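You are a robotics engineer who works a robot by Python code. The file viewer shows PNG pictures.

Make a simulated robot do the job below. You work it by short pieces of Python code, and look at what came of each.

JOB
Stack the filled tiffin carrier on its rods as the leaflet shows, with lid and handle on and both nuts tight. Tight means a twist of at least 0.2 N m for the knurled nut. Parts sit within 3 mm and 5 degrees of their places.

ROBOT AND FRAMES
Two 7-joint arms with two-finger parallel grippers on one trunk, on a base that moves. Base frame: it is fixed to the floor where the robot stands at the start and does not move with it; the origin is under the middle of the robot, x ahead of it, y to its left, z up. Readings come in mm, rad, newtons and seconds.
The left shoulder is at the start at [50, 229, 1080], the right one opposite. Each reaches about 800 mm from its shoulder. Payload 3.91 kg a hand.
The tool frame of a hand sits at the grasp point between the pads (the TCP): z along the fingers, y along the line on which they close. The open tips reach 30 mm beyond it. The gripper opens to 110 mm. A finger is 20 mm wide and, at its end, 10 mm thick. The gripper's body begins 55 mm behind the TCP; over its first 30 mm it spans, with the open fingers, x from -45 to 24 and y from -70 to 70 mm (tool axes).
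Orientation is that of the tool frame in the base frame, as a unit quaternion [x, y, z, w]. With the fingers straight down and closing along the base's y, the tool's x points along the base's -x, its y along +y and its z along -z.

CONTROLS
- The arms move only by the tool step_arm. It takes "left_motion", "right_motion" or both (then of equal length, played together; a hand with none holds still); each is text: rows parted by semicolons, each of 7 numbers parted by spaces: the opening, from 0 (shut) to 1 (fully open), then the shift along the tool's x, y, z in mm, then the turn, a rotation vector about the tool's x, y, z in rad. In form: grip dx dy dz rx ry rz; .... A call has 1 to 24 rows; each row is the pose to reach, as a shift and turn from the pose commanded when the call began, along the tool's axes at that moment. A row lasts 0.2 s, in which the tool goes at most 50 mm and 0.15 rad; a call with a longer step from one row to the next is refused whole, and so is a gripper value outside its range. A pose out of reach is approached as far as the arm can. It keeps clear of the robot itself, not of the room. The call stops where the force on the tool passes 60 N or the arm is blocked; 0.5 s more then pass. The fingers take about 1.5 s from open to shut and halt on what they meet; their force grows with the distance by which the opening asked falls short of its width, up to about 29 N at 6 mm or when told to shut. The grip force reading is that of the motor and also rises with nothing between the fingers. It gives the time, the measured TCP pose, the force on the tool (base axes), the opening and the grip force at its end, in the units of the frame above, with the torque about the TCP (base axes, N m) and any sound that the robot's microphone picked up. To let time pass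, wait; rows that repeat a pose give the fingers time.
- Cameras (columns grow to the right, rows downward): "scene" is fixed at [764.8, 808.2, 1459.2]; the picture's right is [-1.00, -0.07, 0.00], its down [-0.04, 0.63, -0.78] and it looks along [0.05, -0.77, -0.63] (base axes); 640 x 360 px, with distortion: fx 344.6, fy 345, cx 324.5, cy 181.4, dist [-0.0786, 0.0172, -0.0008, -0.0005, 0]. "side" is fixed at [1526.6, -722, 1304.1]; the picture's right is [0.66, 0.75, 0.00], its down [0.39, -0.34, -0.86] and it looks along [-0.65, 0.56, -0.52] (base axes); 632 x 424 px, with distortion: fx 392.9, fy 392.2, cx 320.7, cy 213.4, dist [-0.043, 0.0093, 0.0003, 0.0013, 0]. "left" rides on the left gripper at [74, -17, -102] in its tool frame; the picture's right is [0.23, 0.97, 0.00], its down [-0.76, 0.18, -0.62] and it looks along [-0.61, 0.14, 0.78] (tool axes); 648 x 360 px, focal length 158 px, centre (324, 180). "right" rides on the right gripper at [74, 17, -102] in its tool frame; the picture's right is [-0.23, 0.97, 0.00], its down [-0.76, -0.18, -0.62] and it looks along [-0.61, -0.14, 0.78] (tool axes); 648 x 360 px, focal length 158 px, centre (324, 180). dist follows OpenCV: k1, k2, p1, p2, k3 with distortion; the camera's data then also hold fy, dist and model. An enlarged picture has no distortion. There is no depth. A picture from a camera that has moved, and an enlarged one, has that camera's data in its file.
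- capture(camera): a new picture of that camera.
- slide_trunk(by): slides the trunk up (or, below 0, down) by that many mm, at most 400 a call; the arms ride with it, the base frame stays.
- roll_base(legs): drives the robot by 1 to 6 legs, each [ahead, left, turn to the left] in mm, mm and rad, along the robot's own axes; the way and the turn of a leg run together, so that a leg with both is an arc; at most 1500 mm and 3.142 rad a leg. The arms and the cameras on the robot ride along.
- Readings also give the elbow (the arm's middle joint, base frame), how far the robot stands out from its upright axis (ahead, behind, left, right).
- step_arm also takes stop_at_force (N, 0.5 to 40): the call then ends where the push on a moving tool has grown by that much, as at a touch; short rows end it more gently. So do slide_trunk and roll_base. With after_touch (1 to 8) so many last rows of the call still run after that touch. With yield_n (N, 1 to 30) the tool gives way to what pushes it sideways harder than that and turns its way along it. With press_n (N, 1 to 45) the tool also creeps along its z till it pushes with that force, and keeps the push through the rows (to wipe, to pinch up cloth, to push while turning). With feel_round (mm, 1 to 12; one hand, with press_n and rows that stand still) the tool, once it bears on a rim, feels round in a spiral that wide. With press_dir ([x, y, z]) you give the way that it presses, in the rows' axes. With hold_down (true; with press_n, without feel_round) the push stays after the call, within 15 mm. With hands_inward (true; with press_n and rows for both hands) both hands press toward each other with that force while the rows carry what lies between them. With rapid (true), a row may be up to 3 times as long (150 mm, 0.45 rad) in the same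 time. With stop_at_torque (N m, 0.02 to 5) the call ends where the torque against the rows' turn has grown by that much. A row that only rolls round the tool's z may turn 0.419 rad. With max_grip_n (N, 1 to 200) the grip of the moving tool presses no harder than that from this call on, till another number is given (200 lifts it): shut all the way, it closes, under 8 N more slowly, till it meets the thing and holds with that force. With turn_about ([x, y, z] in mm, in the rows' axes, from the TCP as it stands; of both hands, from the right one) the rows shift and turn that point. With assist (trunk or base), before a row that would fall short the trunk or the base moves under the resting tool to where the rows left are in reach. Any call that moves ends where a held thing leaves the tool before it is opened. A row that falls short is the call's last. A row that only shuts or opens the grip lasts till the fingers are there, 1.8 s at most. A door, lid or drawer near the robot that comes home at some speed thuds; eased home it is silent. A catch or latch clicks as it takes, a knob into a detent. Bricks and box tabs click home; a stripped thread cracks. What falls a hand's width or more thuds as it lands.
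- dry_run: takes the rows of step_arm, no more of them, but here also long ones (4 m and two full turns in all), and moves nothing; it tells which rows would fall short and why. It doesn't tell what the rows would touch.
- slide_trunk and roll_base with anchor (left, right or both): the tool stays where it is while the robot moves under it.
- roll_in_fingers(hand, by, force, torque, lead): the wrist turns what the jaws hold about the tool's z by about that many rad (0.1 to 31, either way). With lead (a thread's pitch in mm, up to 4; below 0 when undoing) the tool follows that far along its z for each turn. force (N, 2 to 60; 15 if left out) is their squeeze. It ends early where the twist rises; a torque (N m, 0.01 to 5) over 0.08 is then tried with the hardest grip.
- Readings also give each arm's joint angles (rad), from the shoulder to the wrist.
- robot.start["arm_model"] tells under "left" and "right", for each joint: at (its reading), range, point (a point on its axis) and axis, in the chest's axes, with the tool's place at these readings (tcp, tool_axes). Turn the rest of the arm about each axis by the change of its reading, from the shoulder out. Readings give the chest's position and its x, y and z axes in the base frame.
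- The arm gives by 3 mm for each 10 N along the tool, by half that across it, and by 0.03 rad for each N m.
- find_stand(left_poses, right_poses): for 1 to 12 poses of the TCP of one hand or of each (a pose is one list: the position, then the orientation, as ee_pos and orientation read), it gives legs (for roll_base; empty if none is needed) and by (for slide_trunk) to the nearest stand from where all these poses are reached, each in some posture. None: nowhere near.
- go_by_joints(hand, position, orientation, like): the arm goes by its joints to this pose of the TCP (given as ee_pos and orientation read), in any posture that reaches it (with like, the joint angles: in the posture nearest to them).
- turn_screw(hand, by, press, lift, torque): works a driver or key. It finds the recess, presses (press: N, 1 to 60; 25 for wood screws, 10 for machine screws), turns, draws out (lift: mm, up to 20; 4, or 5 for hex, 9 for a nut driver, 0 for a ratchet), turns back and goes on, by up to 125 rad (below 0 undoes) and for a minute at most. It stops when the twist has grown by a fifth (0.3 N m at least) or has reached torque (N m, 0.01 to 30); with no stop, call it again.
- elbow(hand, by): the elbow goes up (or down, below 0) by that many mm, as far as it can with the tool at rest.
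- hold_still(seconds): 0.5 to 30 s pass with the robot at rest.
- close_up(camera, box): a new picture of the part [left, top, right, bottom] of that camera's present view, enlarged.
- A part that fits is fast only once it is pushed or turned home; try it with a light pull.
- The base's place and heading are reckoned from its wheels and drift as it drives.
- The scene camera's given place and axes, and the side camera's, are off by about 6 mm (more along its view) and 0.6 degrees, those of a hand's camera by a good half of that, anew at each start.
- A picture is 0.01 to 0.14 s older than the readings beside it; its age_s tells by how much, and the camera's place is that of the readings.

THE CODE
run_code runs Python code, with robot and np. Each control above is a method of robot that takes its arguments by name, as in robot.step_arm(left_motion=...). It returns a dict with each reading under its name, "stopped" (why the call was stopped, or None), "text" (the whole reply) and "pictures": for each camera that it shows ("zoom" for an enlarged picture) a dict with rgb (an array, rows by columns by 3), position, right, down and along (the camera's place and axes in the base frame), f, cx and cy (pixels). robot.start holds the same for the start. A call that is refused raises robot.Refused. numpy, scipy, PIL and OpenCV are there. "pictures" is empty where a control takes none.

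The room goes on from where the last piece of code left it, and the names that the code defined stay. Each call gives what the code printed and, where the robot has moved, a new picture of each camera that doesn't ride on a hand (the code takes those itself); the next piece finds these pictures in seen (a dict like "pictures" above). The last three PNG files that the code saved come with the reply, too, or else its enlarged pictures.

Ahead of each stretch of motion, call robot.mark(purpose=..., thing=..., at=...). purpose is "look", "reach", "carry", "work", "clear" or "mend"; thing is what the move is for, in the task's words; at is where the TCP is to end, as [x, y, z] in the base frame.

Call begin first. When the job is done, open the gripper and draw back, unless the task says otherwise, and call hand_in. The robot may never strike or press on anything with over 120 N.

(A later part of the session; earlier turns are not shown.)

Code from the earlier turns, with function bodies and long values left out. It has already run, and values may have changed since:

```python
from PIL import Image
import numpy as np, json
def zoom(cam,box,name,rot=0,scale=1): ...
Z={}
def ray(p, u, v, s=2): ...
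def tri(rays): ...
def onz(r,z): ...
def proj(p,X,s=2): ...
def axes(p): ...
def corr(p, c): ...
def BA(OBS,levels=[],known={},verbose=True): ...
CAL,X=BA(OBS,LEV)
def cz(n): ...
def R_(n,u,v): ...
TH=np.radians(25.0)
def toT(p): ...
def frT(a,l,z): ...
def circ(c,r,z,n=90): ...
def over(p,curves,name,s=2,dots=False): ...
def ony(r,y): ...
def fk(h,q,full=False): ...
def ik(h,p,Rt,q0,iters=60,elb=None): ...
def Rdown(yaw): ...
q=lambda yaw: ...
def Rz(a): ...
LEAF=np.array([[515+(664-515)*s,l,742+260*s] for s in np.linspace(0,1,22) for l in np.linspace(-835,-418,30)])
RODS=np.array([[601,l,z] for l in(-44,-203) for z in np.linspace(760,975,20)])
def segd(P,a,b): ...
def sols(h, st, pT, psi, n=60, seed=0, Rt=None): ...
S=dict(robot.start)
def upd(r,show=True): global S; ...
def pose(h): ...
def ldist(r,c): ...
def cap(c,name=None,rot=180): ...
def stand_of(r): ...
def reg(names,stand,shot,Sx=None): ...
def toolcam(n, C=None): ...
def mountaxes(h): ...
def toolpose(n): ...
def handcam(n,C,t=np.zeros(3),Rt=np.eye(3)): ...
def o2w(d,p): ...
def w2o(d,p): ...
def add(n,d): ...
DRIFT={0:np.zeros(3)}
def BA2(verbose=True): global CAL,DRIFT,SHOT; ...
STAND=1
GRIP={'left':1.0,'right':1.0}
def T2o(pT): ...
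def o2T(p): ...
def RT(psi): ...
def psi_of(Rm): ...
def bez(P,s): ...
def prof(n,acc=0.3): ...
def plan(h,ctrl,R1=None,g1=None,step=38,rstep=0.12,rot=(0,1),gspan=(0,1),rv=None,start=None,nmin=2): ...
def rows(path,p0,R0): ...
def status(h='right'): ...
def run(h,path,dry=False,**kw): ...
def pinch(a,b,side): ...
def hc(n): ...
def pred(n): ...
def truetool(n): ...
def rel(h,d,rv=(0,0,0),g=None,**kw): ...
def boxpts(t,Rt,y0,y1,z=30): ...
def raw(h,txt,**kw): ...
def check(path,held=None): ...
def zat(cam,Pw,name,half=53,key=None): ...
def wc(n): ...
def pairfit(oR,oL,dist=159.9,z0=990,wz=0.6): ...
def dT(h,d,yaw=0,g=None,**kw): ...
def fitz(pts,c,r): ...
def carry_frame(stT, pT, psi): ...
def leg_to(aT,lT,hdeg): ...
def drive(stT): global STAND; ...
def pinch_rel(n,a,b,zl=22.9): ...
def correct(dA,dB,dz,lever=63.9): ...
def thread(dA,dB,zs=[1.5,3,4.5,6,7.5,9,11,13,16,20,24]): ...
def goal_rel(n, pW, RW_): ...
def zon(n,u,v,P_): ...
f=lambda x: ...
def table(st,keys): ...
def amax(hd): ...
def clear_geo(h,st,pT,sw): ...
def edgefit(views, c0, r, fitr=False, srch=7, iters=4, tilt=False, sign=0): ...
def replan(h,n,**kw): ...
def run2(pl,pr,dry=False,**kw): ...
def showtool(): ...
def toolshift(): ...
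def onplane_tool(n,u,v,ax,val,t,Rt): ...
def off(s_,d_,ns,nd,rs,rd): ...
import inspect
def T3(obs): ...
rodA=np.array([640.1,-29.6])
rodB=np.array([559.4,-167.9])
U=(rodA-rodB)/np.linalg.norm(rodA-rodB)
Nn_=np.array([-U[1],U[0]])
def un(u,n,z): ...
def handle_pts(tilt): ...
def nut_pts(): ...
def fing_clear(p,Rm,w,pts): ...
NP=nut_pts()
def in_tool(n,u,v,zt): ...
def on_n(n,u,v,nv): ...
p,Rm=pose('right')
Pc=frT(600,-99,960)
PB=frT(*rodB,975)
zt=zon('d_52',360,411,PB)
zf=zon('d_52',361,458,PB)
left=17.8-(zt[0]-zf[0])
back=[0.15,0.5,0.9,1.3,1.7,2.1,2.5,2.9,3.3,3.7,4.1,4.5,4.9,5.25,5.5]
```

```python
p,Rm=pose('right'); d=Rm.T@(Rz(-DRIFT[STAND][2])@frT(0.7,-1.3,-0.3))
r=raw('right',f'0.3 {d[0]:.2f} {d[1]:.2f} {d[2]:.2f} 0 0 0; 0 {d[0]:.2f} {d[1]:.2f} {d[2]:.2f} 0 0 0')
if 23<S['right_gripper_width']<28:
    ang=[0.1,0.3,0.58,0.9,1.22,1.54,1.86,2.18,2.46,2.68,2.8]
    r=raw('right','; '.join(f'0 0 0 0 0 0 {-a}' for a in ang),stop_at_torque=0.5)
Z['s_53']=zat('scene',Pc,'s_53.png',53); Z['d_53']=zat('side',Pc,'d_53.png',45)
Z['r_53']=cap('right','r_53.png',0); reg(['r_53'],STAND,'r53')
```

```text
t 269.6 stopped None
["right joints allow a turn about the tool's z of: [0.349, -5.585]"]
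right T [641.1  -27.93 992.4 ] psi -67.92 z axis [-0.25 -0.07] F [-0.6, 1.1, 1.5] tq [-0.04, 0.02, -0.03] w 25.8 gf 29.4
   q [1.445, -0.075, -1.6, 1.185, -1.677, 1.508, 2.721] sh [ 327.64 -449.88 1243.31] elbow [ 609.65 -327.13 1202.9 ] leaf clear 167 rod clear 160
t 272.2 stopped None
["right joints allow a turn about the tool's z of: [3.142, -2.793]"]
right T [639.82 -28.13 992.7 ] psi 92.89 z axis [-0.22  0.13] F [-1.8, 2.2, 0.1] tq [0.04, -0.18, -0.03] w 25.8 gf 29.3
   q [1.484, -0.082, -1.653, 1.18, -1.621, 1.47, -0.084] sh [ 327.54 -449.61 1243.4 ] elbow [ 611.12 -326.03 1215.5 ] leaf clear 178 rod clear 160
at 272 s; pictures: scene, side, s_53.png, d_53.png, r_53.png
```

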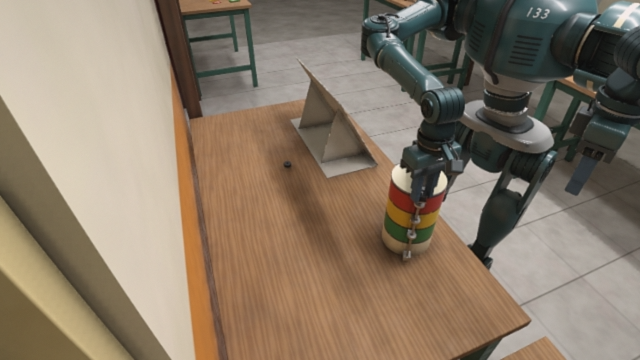

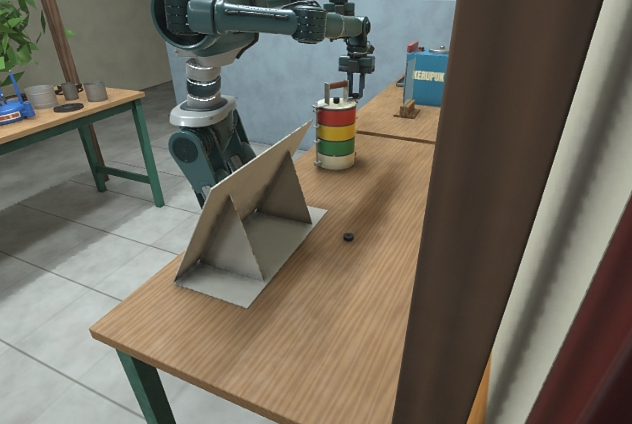

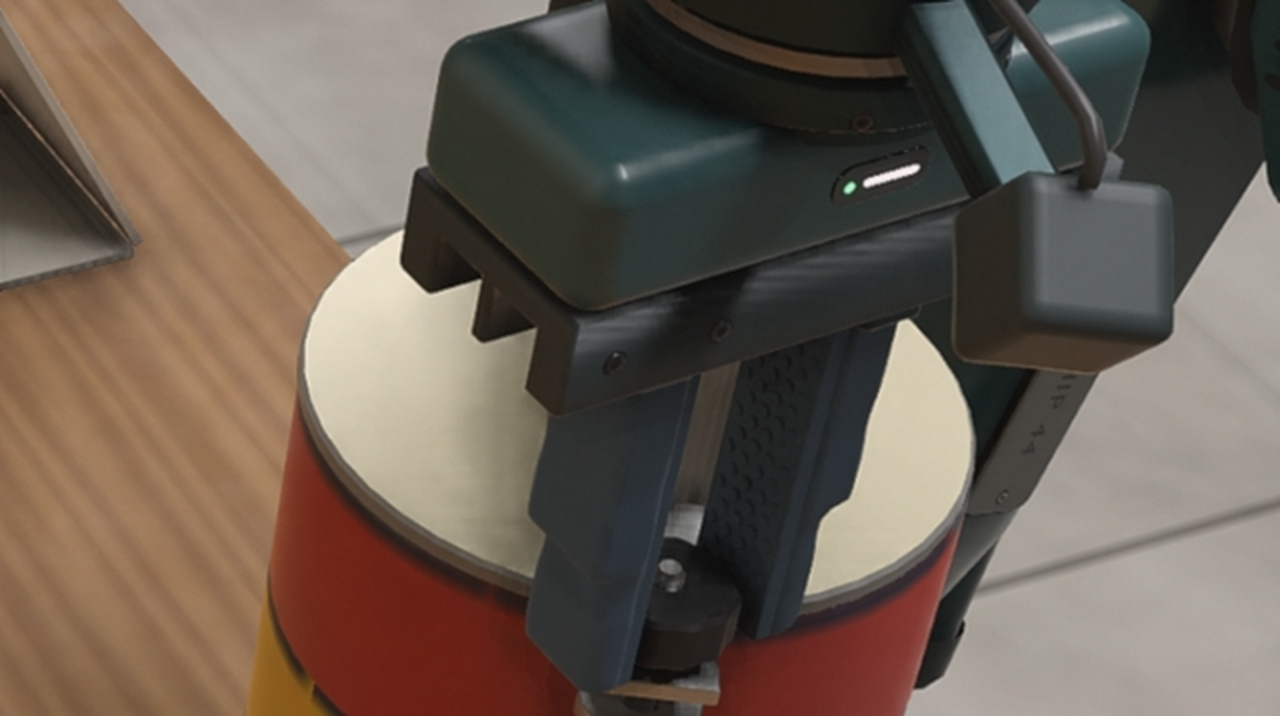

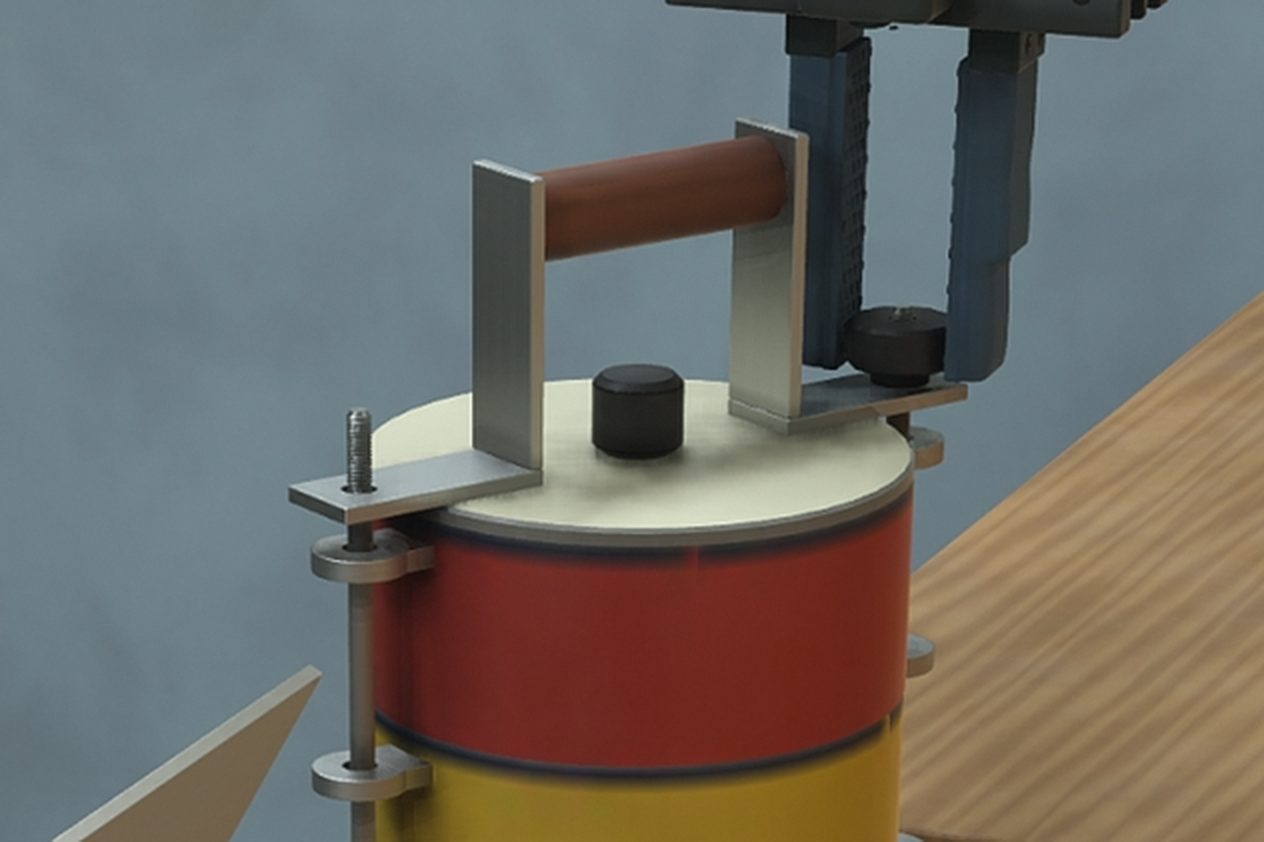

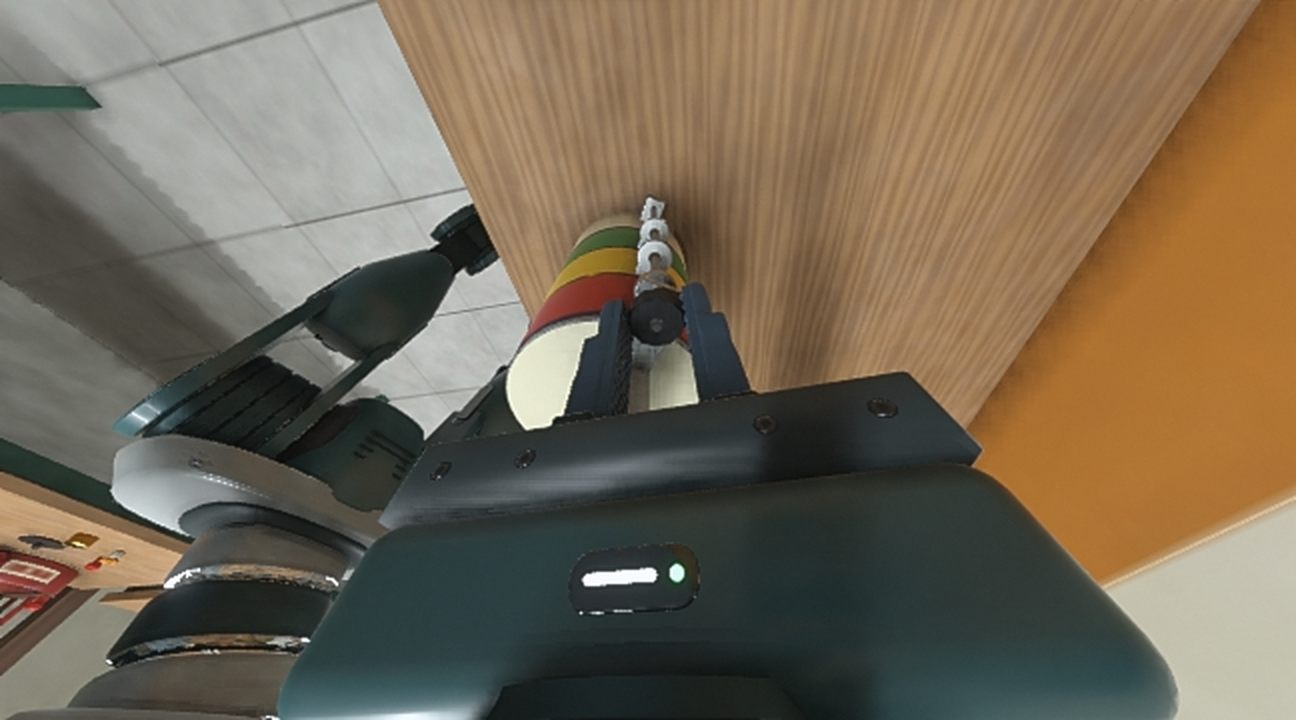

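```python
print(zon('d_53',360,411,PB), zon('d_53',360,488,PB))
HP=handle_pts(0.0)
Rb=RT(59.7); pb=T2o(un(-80,0,1024))+0.7*Rb[:,0]
p,Rm=pose('right')
GRIP['right']=0.36
pa=[(p,Rm,0.36)]
path=plan('right',[T2o(un(3,0,1016)),T2o(un(0,0,1030)),T2o(un(-30,0,1026)),pb],Rb,0.42,step=16,rstep=0.12,rot=(0.0,0.42),gspan=(0,0.3))
for p_,R,g in pa+path: print(o2T(p_),round(psi_of(R)),round(g,2),'%.1f %.1f'%(fing_clear(p_,R,110*g,HP),fing_clear(p_,R,110*g,NP)))
ok=min(fing_clear(p_,R,110*g,HP) for p_,R,g in path)>3.5
if ok:
    robot.mark(purpose='mend',thing='handle: turn the carrier back to where it faced',at=[float(v) for v in pb])
    r=run('right',pa+path,stop_at_force=8)
    Z['d_54']=zat('side',Pc,'d_54.png',45); Z['r_54']=cap('right','r_54.png',0); reg(['r_54'],STAND,'r54')
```

```text
(np.float64(976.0), 0.5) (np.float64(958.4), 0.8)
[639.82 -28.13 992.7 ] 93 0.36 3.7 6.1
[639.91 -28.08 993.93] 92 0.36 5.0 6.3
[640.12 -27.97 997.13] 91 0.37 8.2 6.8
[ 640.31  -28.   1002.07] 87 0.38 13.2 7.4
[ 640.19  -28.61 1008.31] 82 0.39 19.6 9.6
[ 639.18  -30.71 1014.96] 75 0.4 20.4 14.5
[ 636.77  -35.08 1020.25] 69 0.42 18.5 19.3
[ 633.47  -40.86 1023.26] 63 0.42 15.2 22.3
[ 629.87  -47.08 1024.75] 60 0.42 11.3 24.9
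[ 626.2   -53.4  1025.41] 60 0.42 9.1 27.4
[ 622.51  -59.74 1025.61] 60 0.42 9.1 30.7
[ 618.81  -66.08 1025.55] 60 0.42 9.1 34.7
[ 615.12  -72.42 1025.33] 60 0.42 9.1 39.5
[ 611.42  -78.74 1025.02] 60 0.42 9.1 44.7
[ 607.87  -84.83 1024.69] 60 0.42 11.4 50.3
[ 604.74  -90.2  1024.4 ] 60 0.42 13.1 55.4
[ 602.28  -94.41 1024.18] 60 0.42 13.1 59.6
[ 600.71  -97.11 1024.05] 60 0.42 13.1 62.3
[ 600.13  -98.09 1024.  ] 60 0.42 13.1 63.3
t 277.6 stopped None
["right joints allow a turn about the tool's z of: [2.269, -3.665]"]
right T [ 600.28 -100.54 1024.  ] psi 59.26 z axis [-0.22 -0.07] F [-0.7, -0.2, 0.6] tq [-0.02, -0.02, 0.01] w 46.0 gf 0.1
   q [1.536, 0.161, -1.621, 1.634, -1.606, 1.518, 0.707] sh [ 327.69 -450.01 1243.3 ] elbow [ 634.72 -397.73 1230.2 ] leaf clear 171 rod clear 192
at 278 s; pictures: scene, side, d_54.png, r_54.png
```

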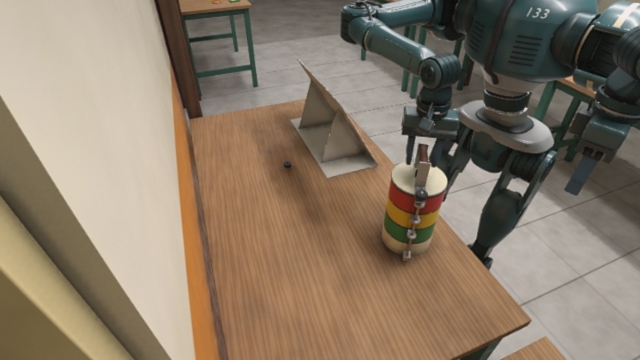

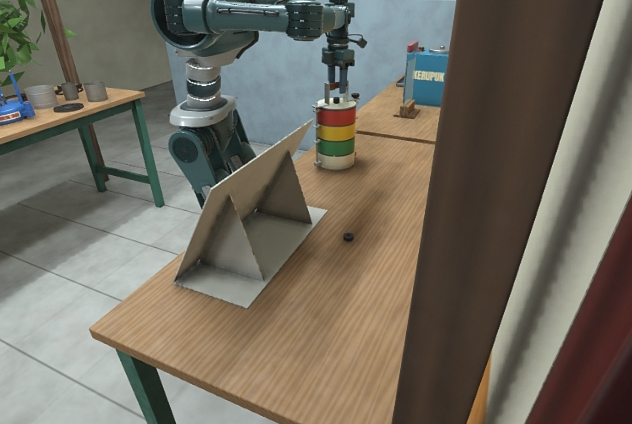

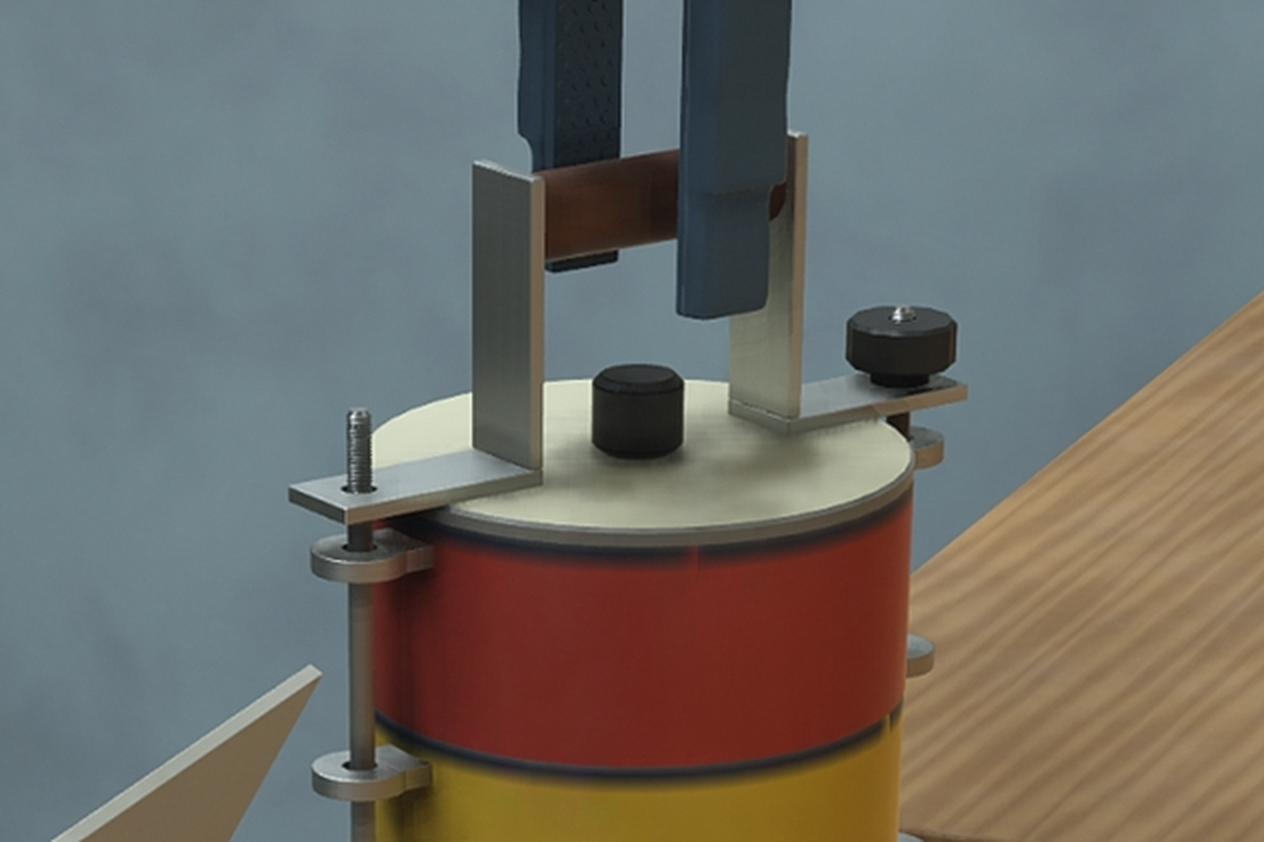

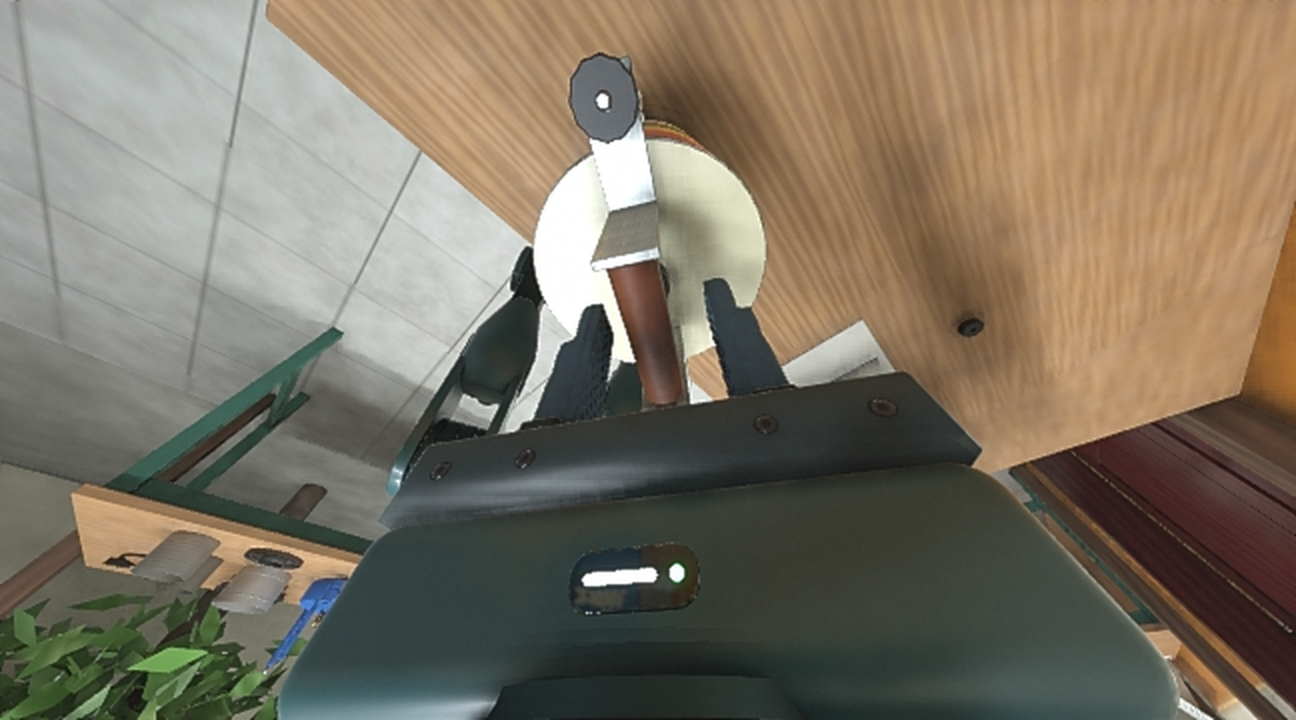

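```python
p,Rm=pose('right'); d=Rm.T@(Rz(-DRIFT[STAND][2])@frT(-0.3,1.9,0))
r=raw('right',f'0.36 {d[0]:.2f} {d[1]:.2f} {d[2]:.2f} 0 0 0; 0 {d[0]:.2f} {d[1]:.2f} {d[2]:.2f} 0 0 0')
if 16<S['right_gripper_width']<22:
    ang=0.545*np.array(prof(11))
    r=raw('right','; '.join(f'0 0 0 0 0 0 {-a:.4f}' for a in ang),stop_at_torque=1.0)
Z['s_55']=zat('scene',Pc,'s_55.png',53); Z['d_55']=zat('side',Pc,'d_55.png',45)
```

```text
t 278.4 stopped None
["right joints allow a turn about the tool's z of: [2.269, -3.665]"]
right T [ 599.2   -96.78 1023.7 ] psi 59.26 z axis [-0.19 -0.17] F [-1.1, 0.1, 0.2] tq [0.04, 0.02, -0.02] w 18.7 gf 28.9
   q [1.534, 0.154, -1.621, 1.628, -1.606, 1.518, 0.709] sh [ 327.51 -449.93 1243.33] elbow [ 633.74 -395.98 1228.5 ] leaf clear 170 rod clear 192
t 280.9 stopped None
["right joints allow a turn about the tool's z of: [2.793, -3.142]"]
right T [ 599.7   -96.89 1023.8 ] psi 89.90 z axis [ 0.12 -0.19] F [0.6, -0.8, 0.8] tq [-0.01, 0.02, -0.44] w 18.8 gf 29.2
   q [1.539, 0.152, -1.627, 1.628, -1.606, 1.517, 0.176] sh [ 327.69 -450.01 1243.3 ] elbow [ 633.43 -393.22 1234.5 ] leaf clear 176 rod clear 192
at 281 s; pictures: scene, side, s_55.png, d_55.png
```

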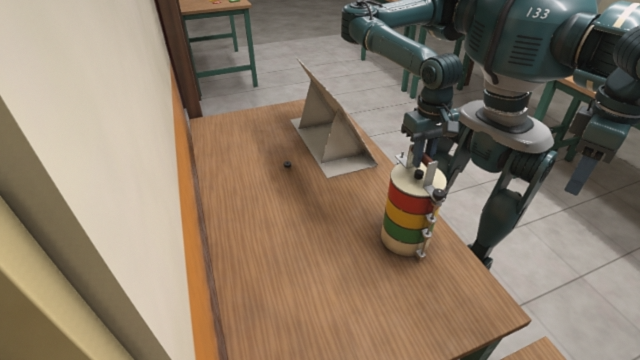

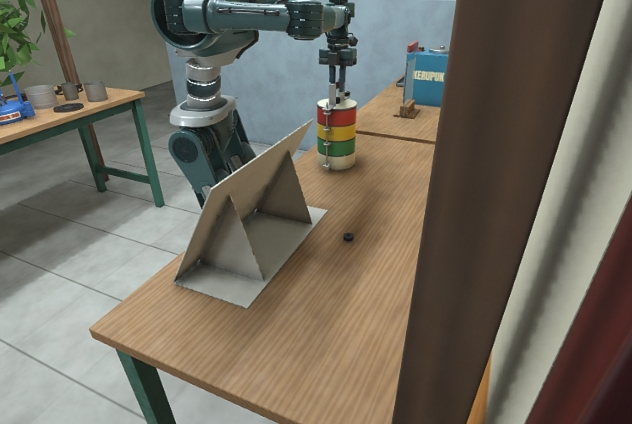

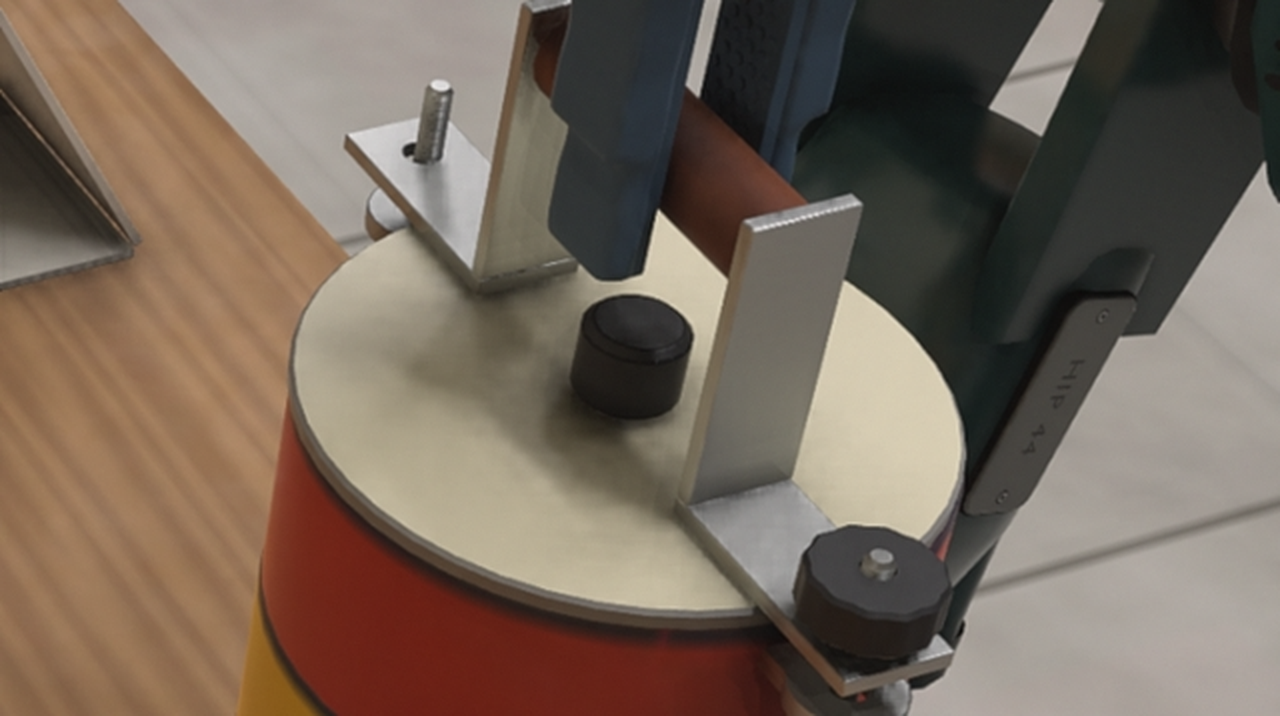

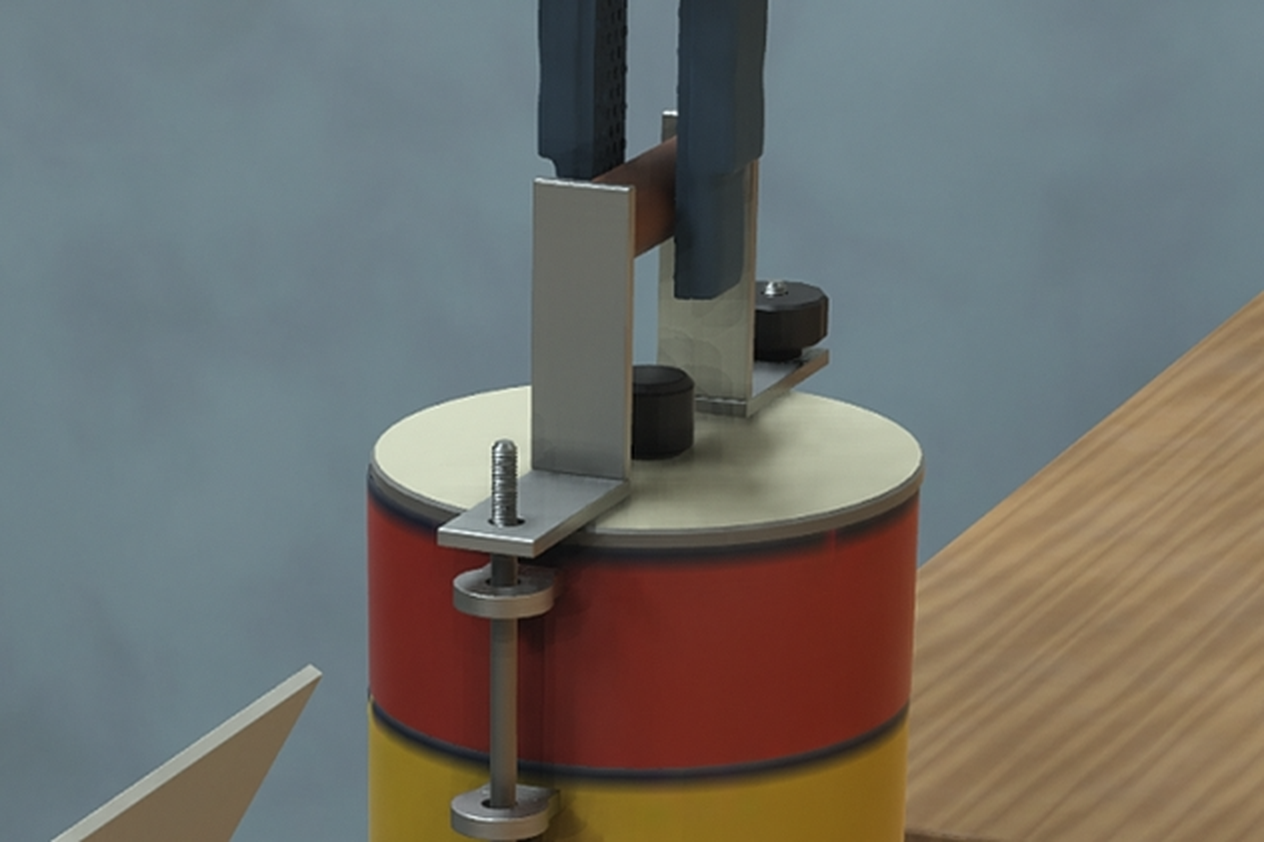

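```python
A_,e1=T3([('s_55',881,556),('d_55',774,285)]); B_,e2=T3([('s_55',441,86),('d_55',504,443)]); print(A_,e1,B_,e2,np.linalg.norm(A_-B_),np.degrees(np.arctan2(*(A_-B_)[1::-1])),(A_+B_)/2)
rodA=A_[:2].copy(); rodB=B_[:2].copy(); U=(rodA-rodB)/np.linalg.norm(rodA-rodB); Nn_=np.array([-U[1],U[0]])
HP=handle_pts(0.0); NP=nut_pts()
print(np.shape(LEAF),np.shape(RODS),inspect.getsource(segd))
RODS=np.array([un(u,0,z) for u in np.linspace(-120,-40,9) for z in (960,990,1023)]+[un(u,0,975) for u in (0,-160)])
n2=(808.9,-532.1,773.2)
for st in [(217,-245,15.5,1243),(217,-245,15.5,1280),(204,-400,35,1243),(204,-460,35,1243),(204,-490,40,1243),(204,-490,40,1280)]:
    d,res=sols('right',st,n2,20)
    dl=clear_geo('left',st,(*rodA,993),100)[1]; dr=clear_geo('right',st,(*rodB,993),100)[1]; dra=clear_geo('right',st,(*rodA,993),100)[1]
    print(st,'d %.0f'%d,[(r_[0],r_[1]) for r_ in res],'left->A %.0f right->B %.0f right->A %.0f'%(dl,dr,dra))
```

```text
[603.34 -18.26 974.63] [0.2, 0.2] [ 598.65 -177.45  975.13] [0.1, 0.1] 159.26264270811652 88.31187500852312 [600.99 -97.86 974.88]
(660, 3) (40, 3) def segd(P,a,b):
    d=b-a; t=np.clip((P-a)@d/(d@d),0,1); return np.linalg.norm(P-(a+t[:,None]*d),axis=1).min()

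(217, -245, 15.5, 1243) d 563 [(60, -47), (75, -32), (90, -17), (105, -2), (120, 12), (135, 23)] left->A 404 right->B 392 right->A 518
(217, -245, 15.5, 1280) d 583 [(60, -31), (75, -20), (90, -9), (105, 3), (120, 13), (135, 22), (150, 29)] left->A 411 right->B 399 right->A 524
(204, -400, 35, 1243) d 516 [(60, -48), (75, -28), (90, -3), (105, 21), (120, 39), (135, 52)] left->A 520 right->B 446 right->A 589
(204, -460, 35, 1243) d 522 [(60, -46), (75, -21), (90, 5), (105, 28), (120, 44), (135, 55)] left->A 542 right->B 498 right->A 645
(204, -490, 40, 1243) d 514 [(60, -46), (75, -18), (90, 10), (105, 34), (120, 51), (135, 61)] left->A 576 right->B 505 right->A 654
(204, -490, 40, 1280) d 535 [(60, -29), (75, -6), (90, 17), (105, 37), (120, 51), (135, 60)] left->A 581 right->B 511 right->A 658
at 281 s; pictures: none, as the robot has not moved
```

```python
for hd in (35,45,55,65,75):
    row=[]
    for l in (-360,-400,-440,-480):
        st=(min(amax(hd)-2,215),l,hd,1243)
        c1,d=clear_geo('right',st,n2,100); c2,_=clear_geo('right',st,n2,120)
        dra=clear_geo('right',st,(*rodA,993),100)[1]; cb,db=clear_geo('right',st,(*rodB,993),100)
        row.append('l%d: %3.0f/%3.0f d%3.0f A%3.0f B%3.0f(%3.0f)'%(l,c1,c2,d,dra,db,cb))
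    print(hd,round(amax(hd)),' | '.join(row))
base=robot.start['pictures']['side']; c=corr(base,CAL['side'])
def rawray(c,u,v):
    x=(u-c['cx'])/c['f']; y=(v-c['cy'])/c['f']; x0,y0=x,y
    for i in range(8):
        r2=x*x+y*y; k=1+c['dist'][0]*r2+c['dist'][1]*r2*r2; x=x0/k; y=y0/k
    d=c['along']+x*c['right']+y*c['down']; return c['position'],d/np.linalg.norm(d)
for uv,z in [((161,207),0),((107,191),0),((143,93),737),((0,137),737)]:
    o,d=rawray(c,*uv); print(uv,toT(o+d*(z-o[2])/d[2]))
```

```text
35 206 l-360:   8/ 35 d515 A553 B412(181) | l-400:  14/ 39 d516 A589 B445(179) | l-440:  18/ 43 d519 A626 B480(177) | l-480:  23/ 46 d526 A663 B516(175)
45 205 l-360:   9/ 37 d497 A514 B372(184) | l-400:  15/ 43 d495 A551 B406(182) | l-440:  21/ 48 d496 A588 B441(179) | l-480:  27/ 53 d501 A625 B477(177)
55 211 l-360:   7/ 38 d482 A471 B329(189) | l-400:  14/ 45 d477 A508 B363(187) | l-440:  21/ 51 d475 A545 B398(184) | l-480:  29/ 58 d476 A583 B434(181)
65 224 l-360:   4/ 35 d476 A429 B287(190) | l-400:  10/ 42 d467 A466 B320(190) | l-440:  17/ 50 d462 A503 B355(189) | l-480:  26/ 57 d460 A541 B391(187)
75 244 l-360:  -1/ 30 d483 A390 B252(191) | l-400:   4/ 36 d472 A426 B284(190) | l-440:  11/ 43 d463 A463 B317(190) | l-480:  18/ 51 d458 A501 B352(189)
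(161, 207) [-824.94  330.99    0.  ]
(107, 191) [-1363.12   353.6      0.  ]
(143, 93) [-839.9   413.98  737.  ]
(0, 137) [-869.88 -398.65  737.  ]
at 281 s; pictures: none, as the robot has not moved
```

```python
print(LEAF.min(0),LEAF.max(0))
p,Rm=pose('right'); GRIP['right']=0.36
R2=RT(10); ph=T2o((800,-525,1075))
path=[(p,Rm,0.36)]+plan('right',[p+[0,0,95],T2o((610,-120,1135)),T2o((720,-380,1120)),ph],R2,0.38,step=42,rstep=0.12,rot=(0.2,1.0))
for p_,R,g in path: print(o2T(p_),round(psi_of(R)),'%.1f'%fing_clear(p_,R,110*g,HP))
run('right',path,dry=True)
```

```text
[ 515. -835.  742.] [ 664. -418. 1002.]
[ 599.7   -96.89 1023.8 ] 90 8.6
[ 599.71  -96.91 1027.55] 90 8.7
[ 599.8   -97.12 1037.16] 90 8.8
[ 600.32  -98.31 1052.16] 90 11.1
[ 602.27 -102.81 1071.3 ] 90 23.4
[ 607.6  -115.12 1090.54] 90 37.1
[ 616.6  -135.84 1103.93] 90 49.5
[ 627.36 -160.45 1111.39] 88 58.0
[ 638.63 -186.09 1115.21] 84 69.9
[ 650.06 -211.89 1116.89] 79 85.6
[ 661.58 -237.7  1117.18] 74 104.9
[ 673.17 -263.48 1116.5 ] 68 126.4
[ 684.84 -289.19 1115.06] 62 149.5
[ 696.58 -314.82 1113.  ] 56 173.8
[ 708.4  -340.38 1110.41] 49 199.0
[ 720.31 -365.83 1107.33] 42 225.2
[ 732.32 -391.17 1103.77] 36 252.0
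[ 744.45 -416.39 1099.75] 30 279.4
[ 756.55 -441.09 1095.29] 24 306.5
[ 768.09 -464.22 1090.6 ] 19 330.8
[ 778.54 -484.69 1085.95] 16 352.7
[ 787.38 -501.61 1081.69] 13 371.1
[ 794.13 -514.25 1078.21] 11 385.0
[ 798.42 -522.13 1075.88] 10 393.8
[ 800. -525. 1075.] 10 397.0
25 rows; every row is in reach
at 281 s; pictures: scene, side
```

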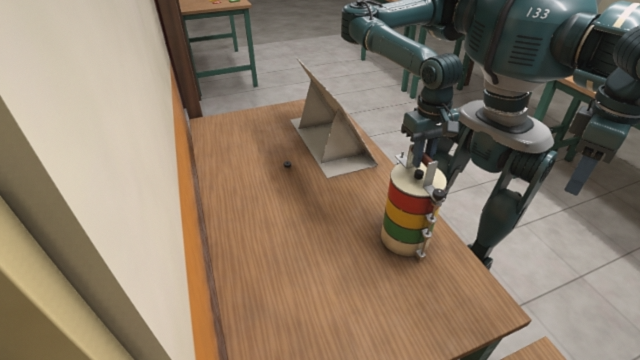

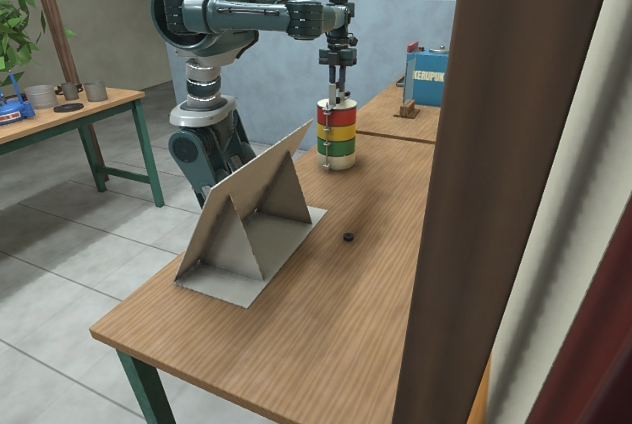

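```python
ph=T2o((803,-528,1065))
path=[(p,Rm,0.36)]+plan('right',[p+[0,0,90],T2o((610,-120,1115)),T2o((730,-380,1100)),ph],R2,0.38,step=46,rstep=0.13,rot=(0.2,1.0))
print(len(path),[round(fing_clear(p_,R,110*g,HP)) for p_,R,g in path[:9]])
robot.mark(purpose='reach',thing='second knurled nut',at=[float(v) for v in T2o(n2)])
r=run('right',path)
if not r['stopped']:
    stT=(204,-460,60); L=leg_to(*stT); print(L)
    r=upd(robot.roll_base(legs=[L],anchor='right'))
    DRIFT[STAND+1]=DRIFT[STAND].copy(); STAND+=1
    x,y,h=S['robot x, y, heading']; print('base',o2T([x,y,0]),np.degrees(h-TH+DRIFT[STAND][2]),S['stands out']); status('right'); status('left')
    print([l for l in r['text'].split('\n') if not l.startswith(('left_','right_'))])
    Z['r_56']=cap('right','r_56.png',0); reg(['r_56'],STAND,'r56'); pred('r_56')
```

```text
23 [9, 9, 9, 14, 27, 37, 44, 56, 75]
t 286.5 stopped None
["right joints allow a turn about the tool's z of: [2.618, -3.316]"]
right T [ 808.54 -527.05 1065.5 ] psi 10.56 z axis [-0.13 -0.1 ] F [-0.6, -0.2, 0.1] tq [0.01, 0.02, -0.02] w 41.8 gf 0.1
   q [1.566, 1.121, -1.529, 1.424, -1.58, 1.611, 0.386] sh [ 327.7  -450.99 1245.6 ] elbow [ 546.05 -673.26 1245.2 ] leaf clear 196 rod clear 442
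[-148.02506914888076, -166.11606104724612, 0.7760306988676547]
t 293.2 stopped None
base [ 205.22 -456.72    0.  ] 59.25339595077748 [436.0, 295.0, 584.0, 650.0]
right T [ 810.12 -535.39 1066.3 ] psi 10.20 z axis [-0.02 -0.11] F [0.0, -0.1, 0.8] tq [0.01, 0.03, -0.02] w 41.8 gf 0.1
   q [1.597, 1.963, -1.541, 1.918, -1.564, 1.627, 0.808] sh [ 426.93 -534.88 1240.94] elbow [ 628.53 -771.32 1240.9 ] leaf clear 182 rod clear 449
left T [ 119.27   29.45 1138.5 ] psi -201.25 z axis [-0.14 -0.31] F [-0.9, 0.2, -0.6] tq [-0.03, 0.0, 0.04] w 39.7 gf 0.0
   q [1.588, 1.265, -1.292, 2.046, 1.719, -1.833, -0.604] sh [  33.8  -299.94 1241.03] elbow [-158.34  -56.56 1249.8 ] leaf clear 616 rod clear 526
['t: 293.2', 'trunk travel left (down, up): [-462.0, 41.0]', 'robot x, y, heading: [377.0, -327.5, 1.449]', 'stands out: [436.0, 295.0, 584.0, 650.0]', 'chest position: [378.0, -331.0, 1241.0]', 'chest axes: [[0.1235, 0.9923, -0.0003], [-0.9923, 0.1235, 0.0002], [0.0003, 0.0003, 1.0]]', 'stops so far: 2']
r_56 {'rodR_top': (353.3, 467.1), 'rodL_top': (210.6, 471.0), 'red_near': (249.5, 252.1), 'red_far': (170.5, 86.1), 'h_near': (286.0, 332.3), 'h_far': (174.9, 232.5), 'green_near': (467.9, 184.9), 'nut2': (649.6, 192.0), 'yel_l': (697.6, 34.8), 'knob': (963.5, 127.4), 'nut1': (565.0, 372.1), 'Lf_bl': (575.0, 275.4), 'Lf_br': (876.3, 259.7), 'blockL': (353.9, 353.0), 'Lf_tl': (528.3, 445.9), 'Lf_tr': (1036.6, 429.8), 'tab_nl': (277.7, 408.3)}
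at 293 s; pictures: scene, side, r_56.png
```

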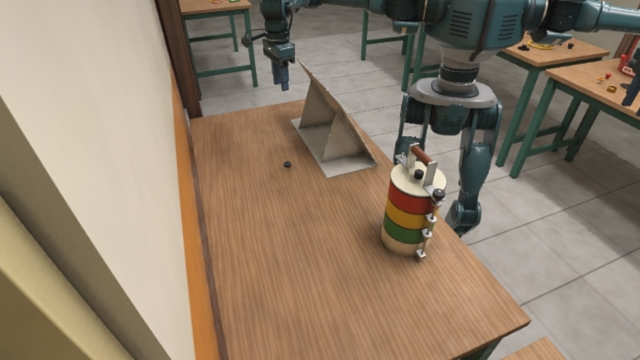

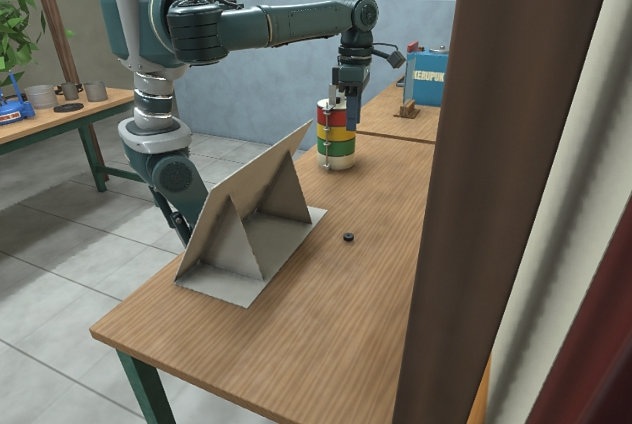

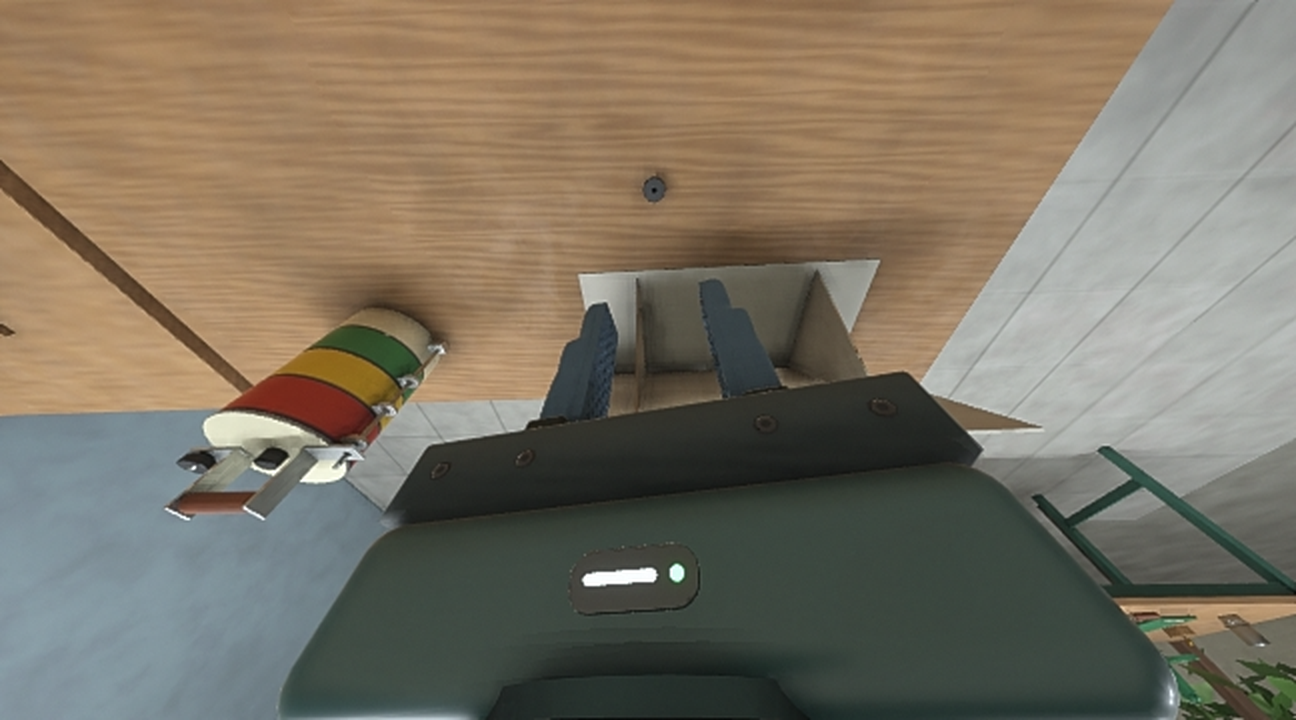

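```python
def crop(n,c,h,name,k=6):
    im=Image.fromarray(Z[n]['rgb']); im=im.resize((im.width*2,im.height*2),Image.LANCZOS)
    out=Image.new('RGB',(len(c)*2*h*k,2*h*k))
    for i,(u,v) in enumerate(c): out.paste(im.crop((u-h,v-h,u+h,v+h)).resize((2*h*k,2*h*k),Image.BICUBIC),(i*2*h*k,0))
    out.save(name)
crop('r_56',[(654,190),(579,274),(879,260),(1040,427),(340,462)],20,'c_56.png')
Z['s_56']=zat('scene',Pc,'s_56.png',53); Z['d_56']=zat('side',Pc,'d_56.png',45)
print(toT(X['Lf_bl']),toT(X['Lf_br']),toT(X['nut2']),toT(X['Lf_tl']),toT(X['Lf_tr']))
```

```text
[ 705.26 -420.3   740.2 ] [ 706.8  -839.71  740.05] [ 808.82 -531.86  752.47] [ 664.5  -420.37 1001.81] [ 665.44 -838.77 1001.73]
at 293 s; pictures: c_56.png, s_56.png, d_56.png
```

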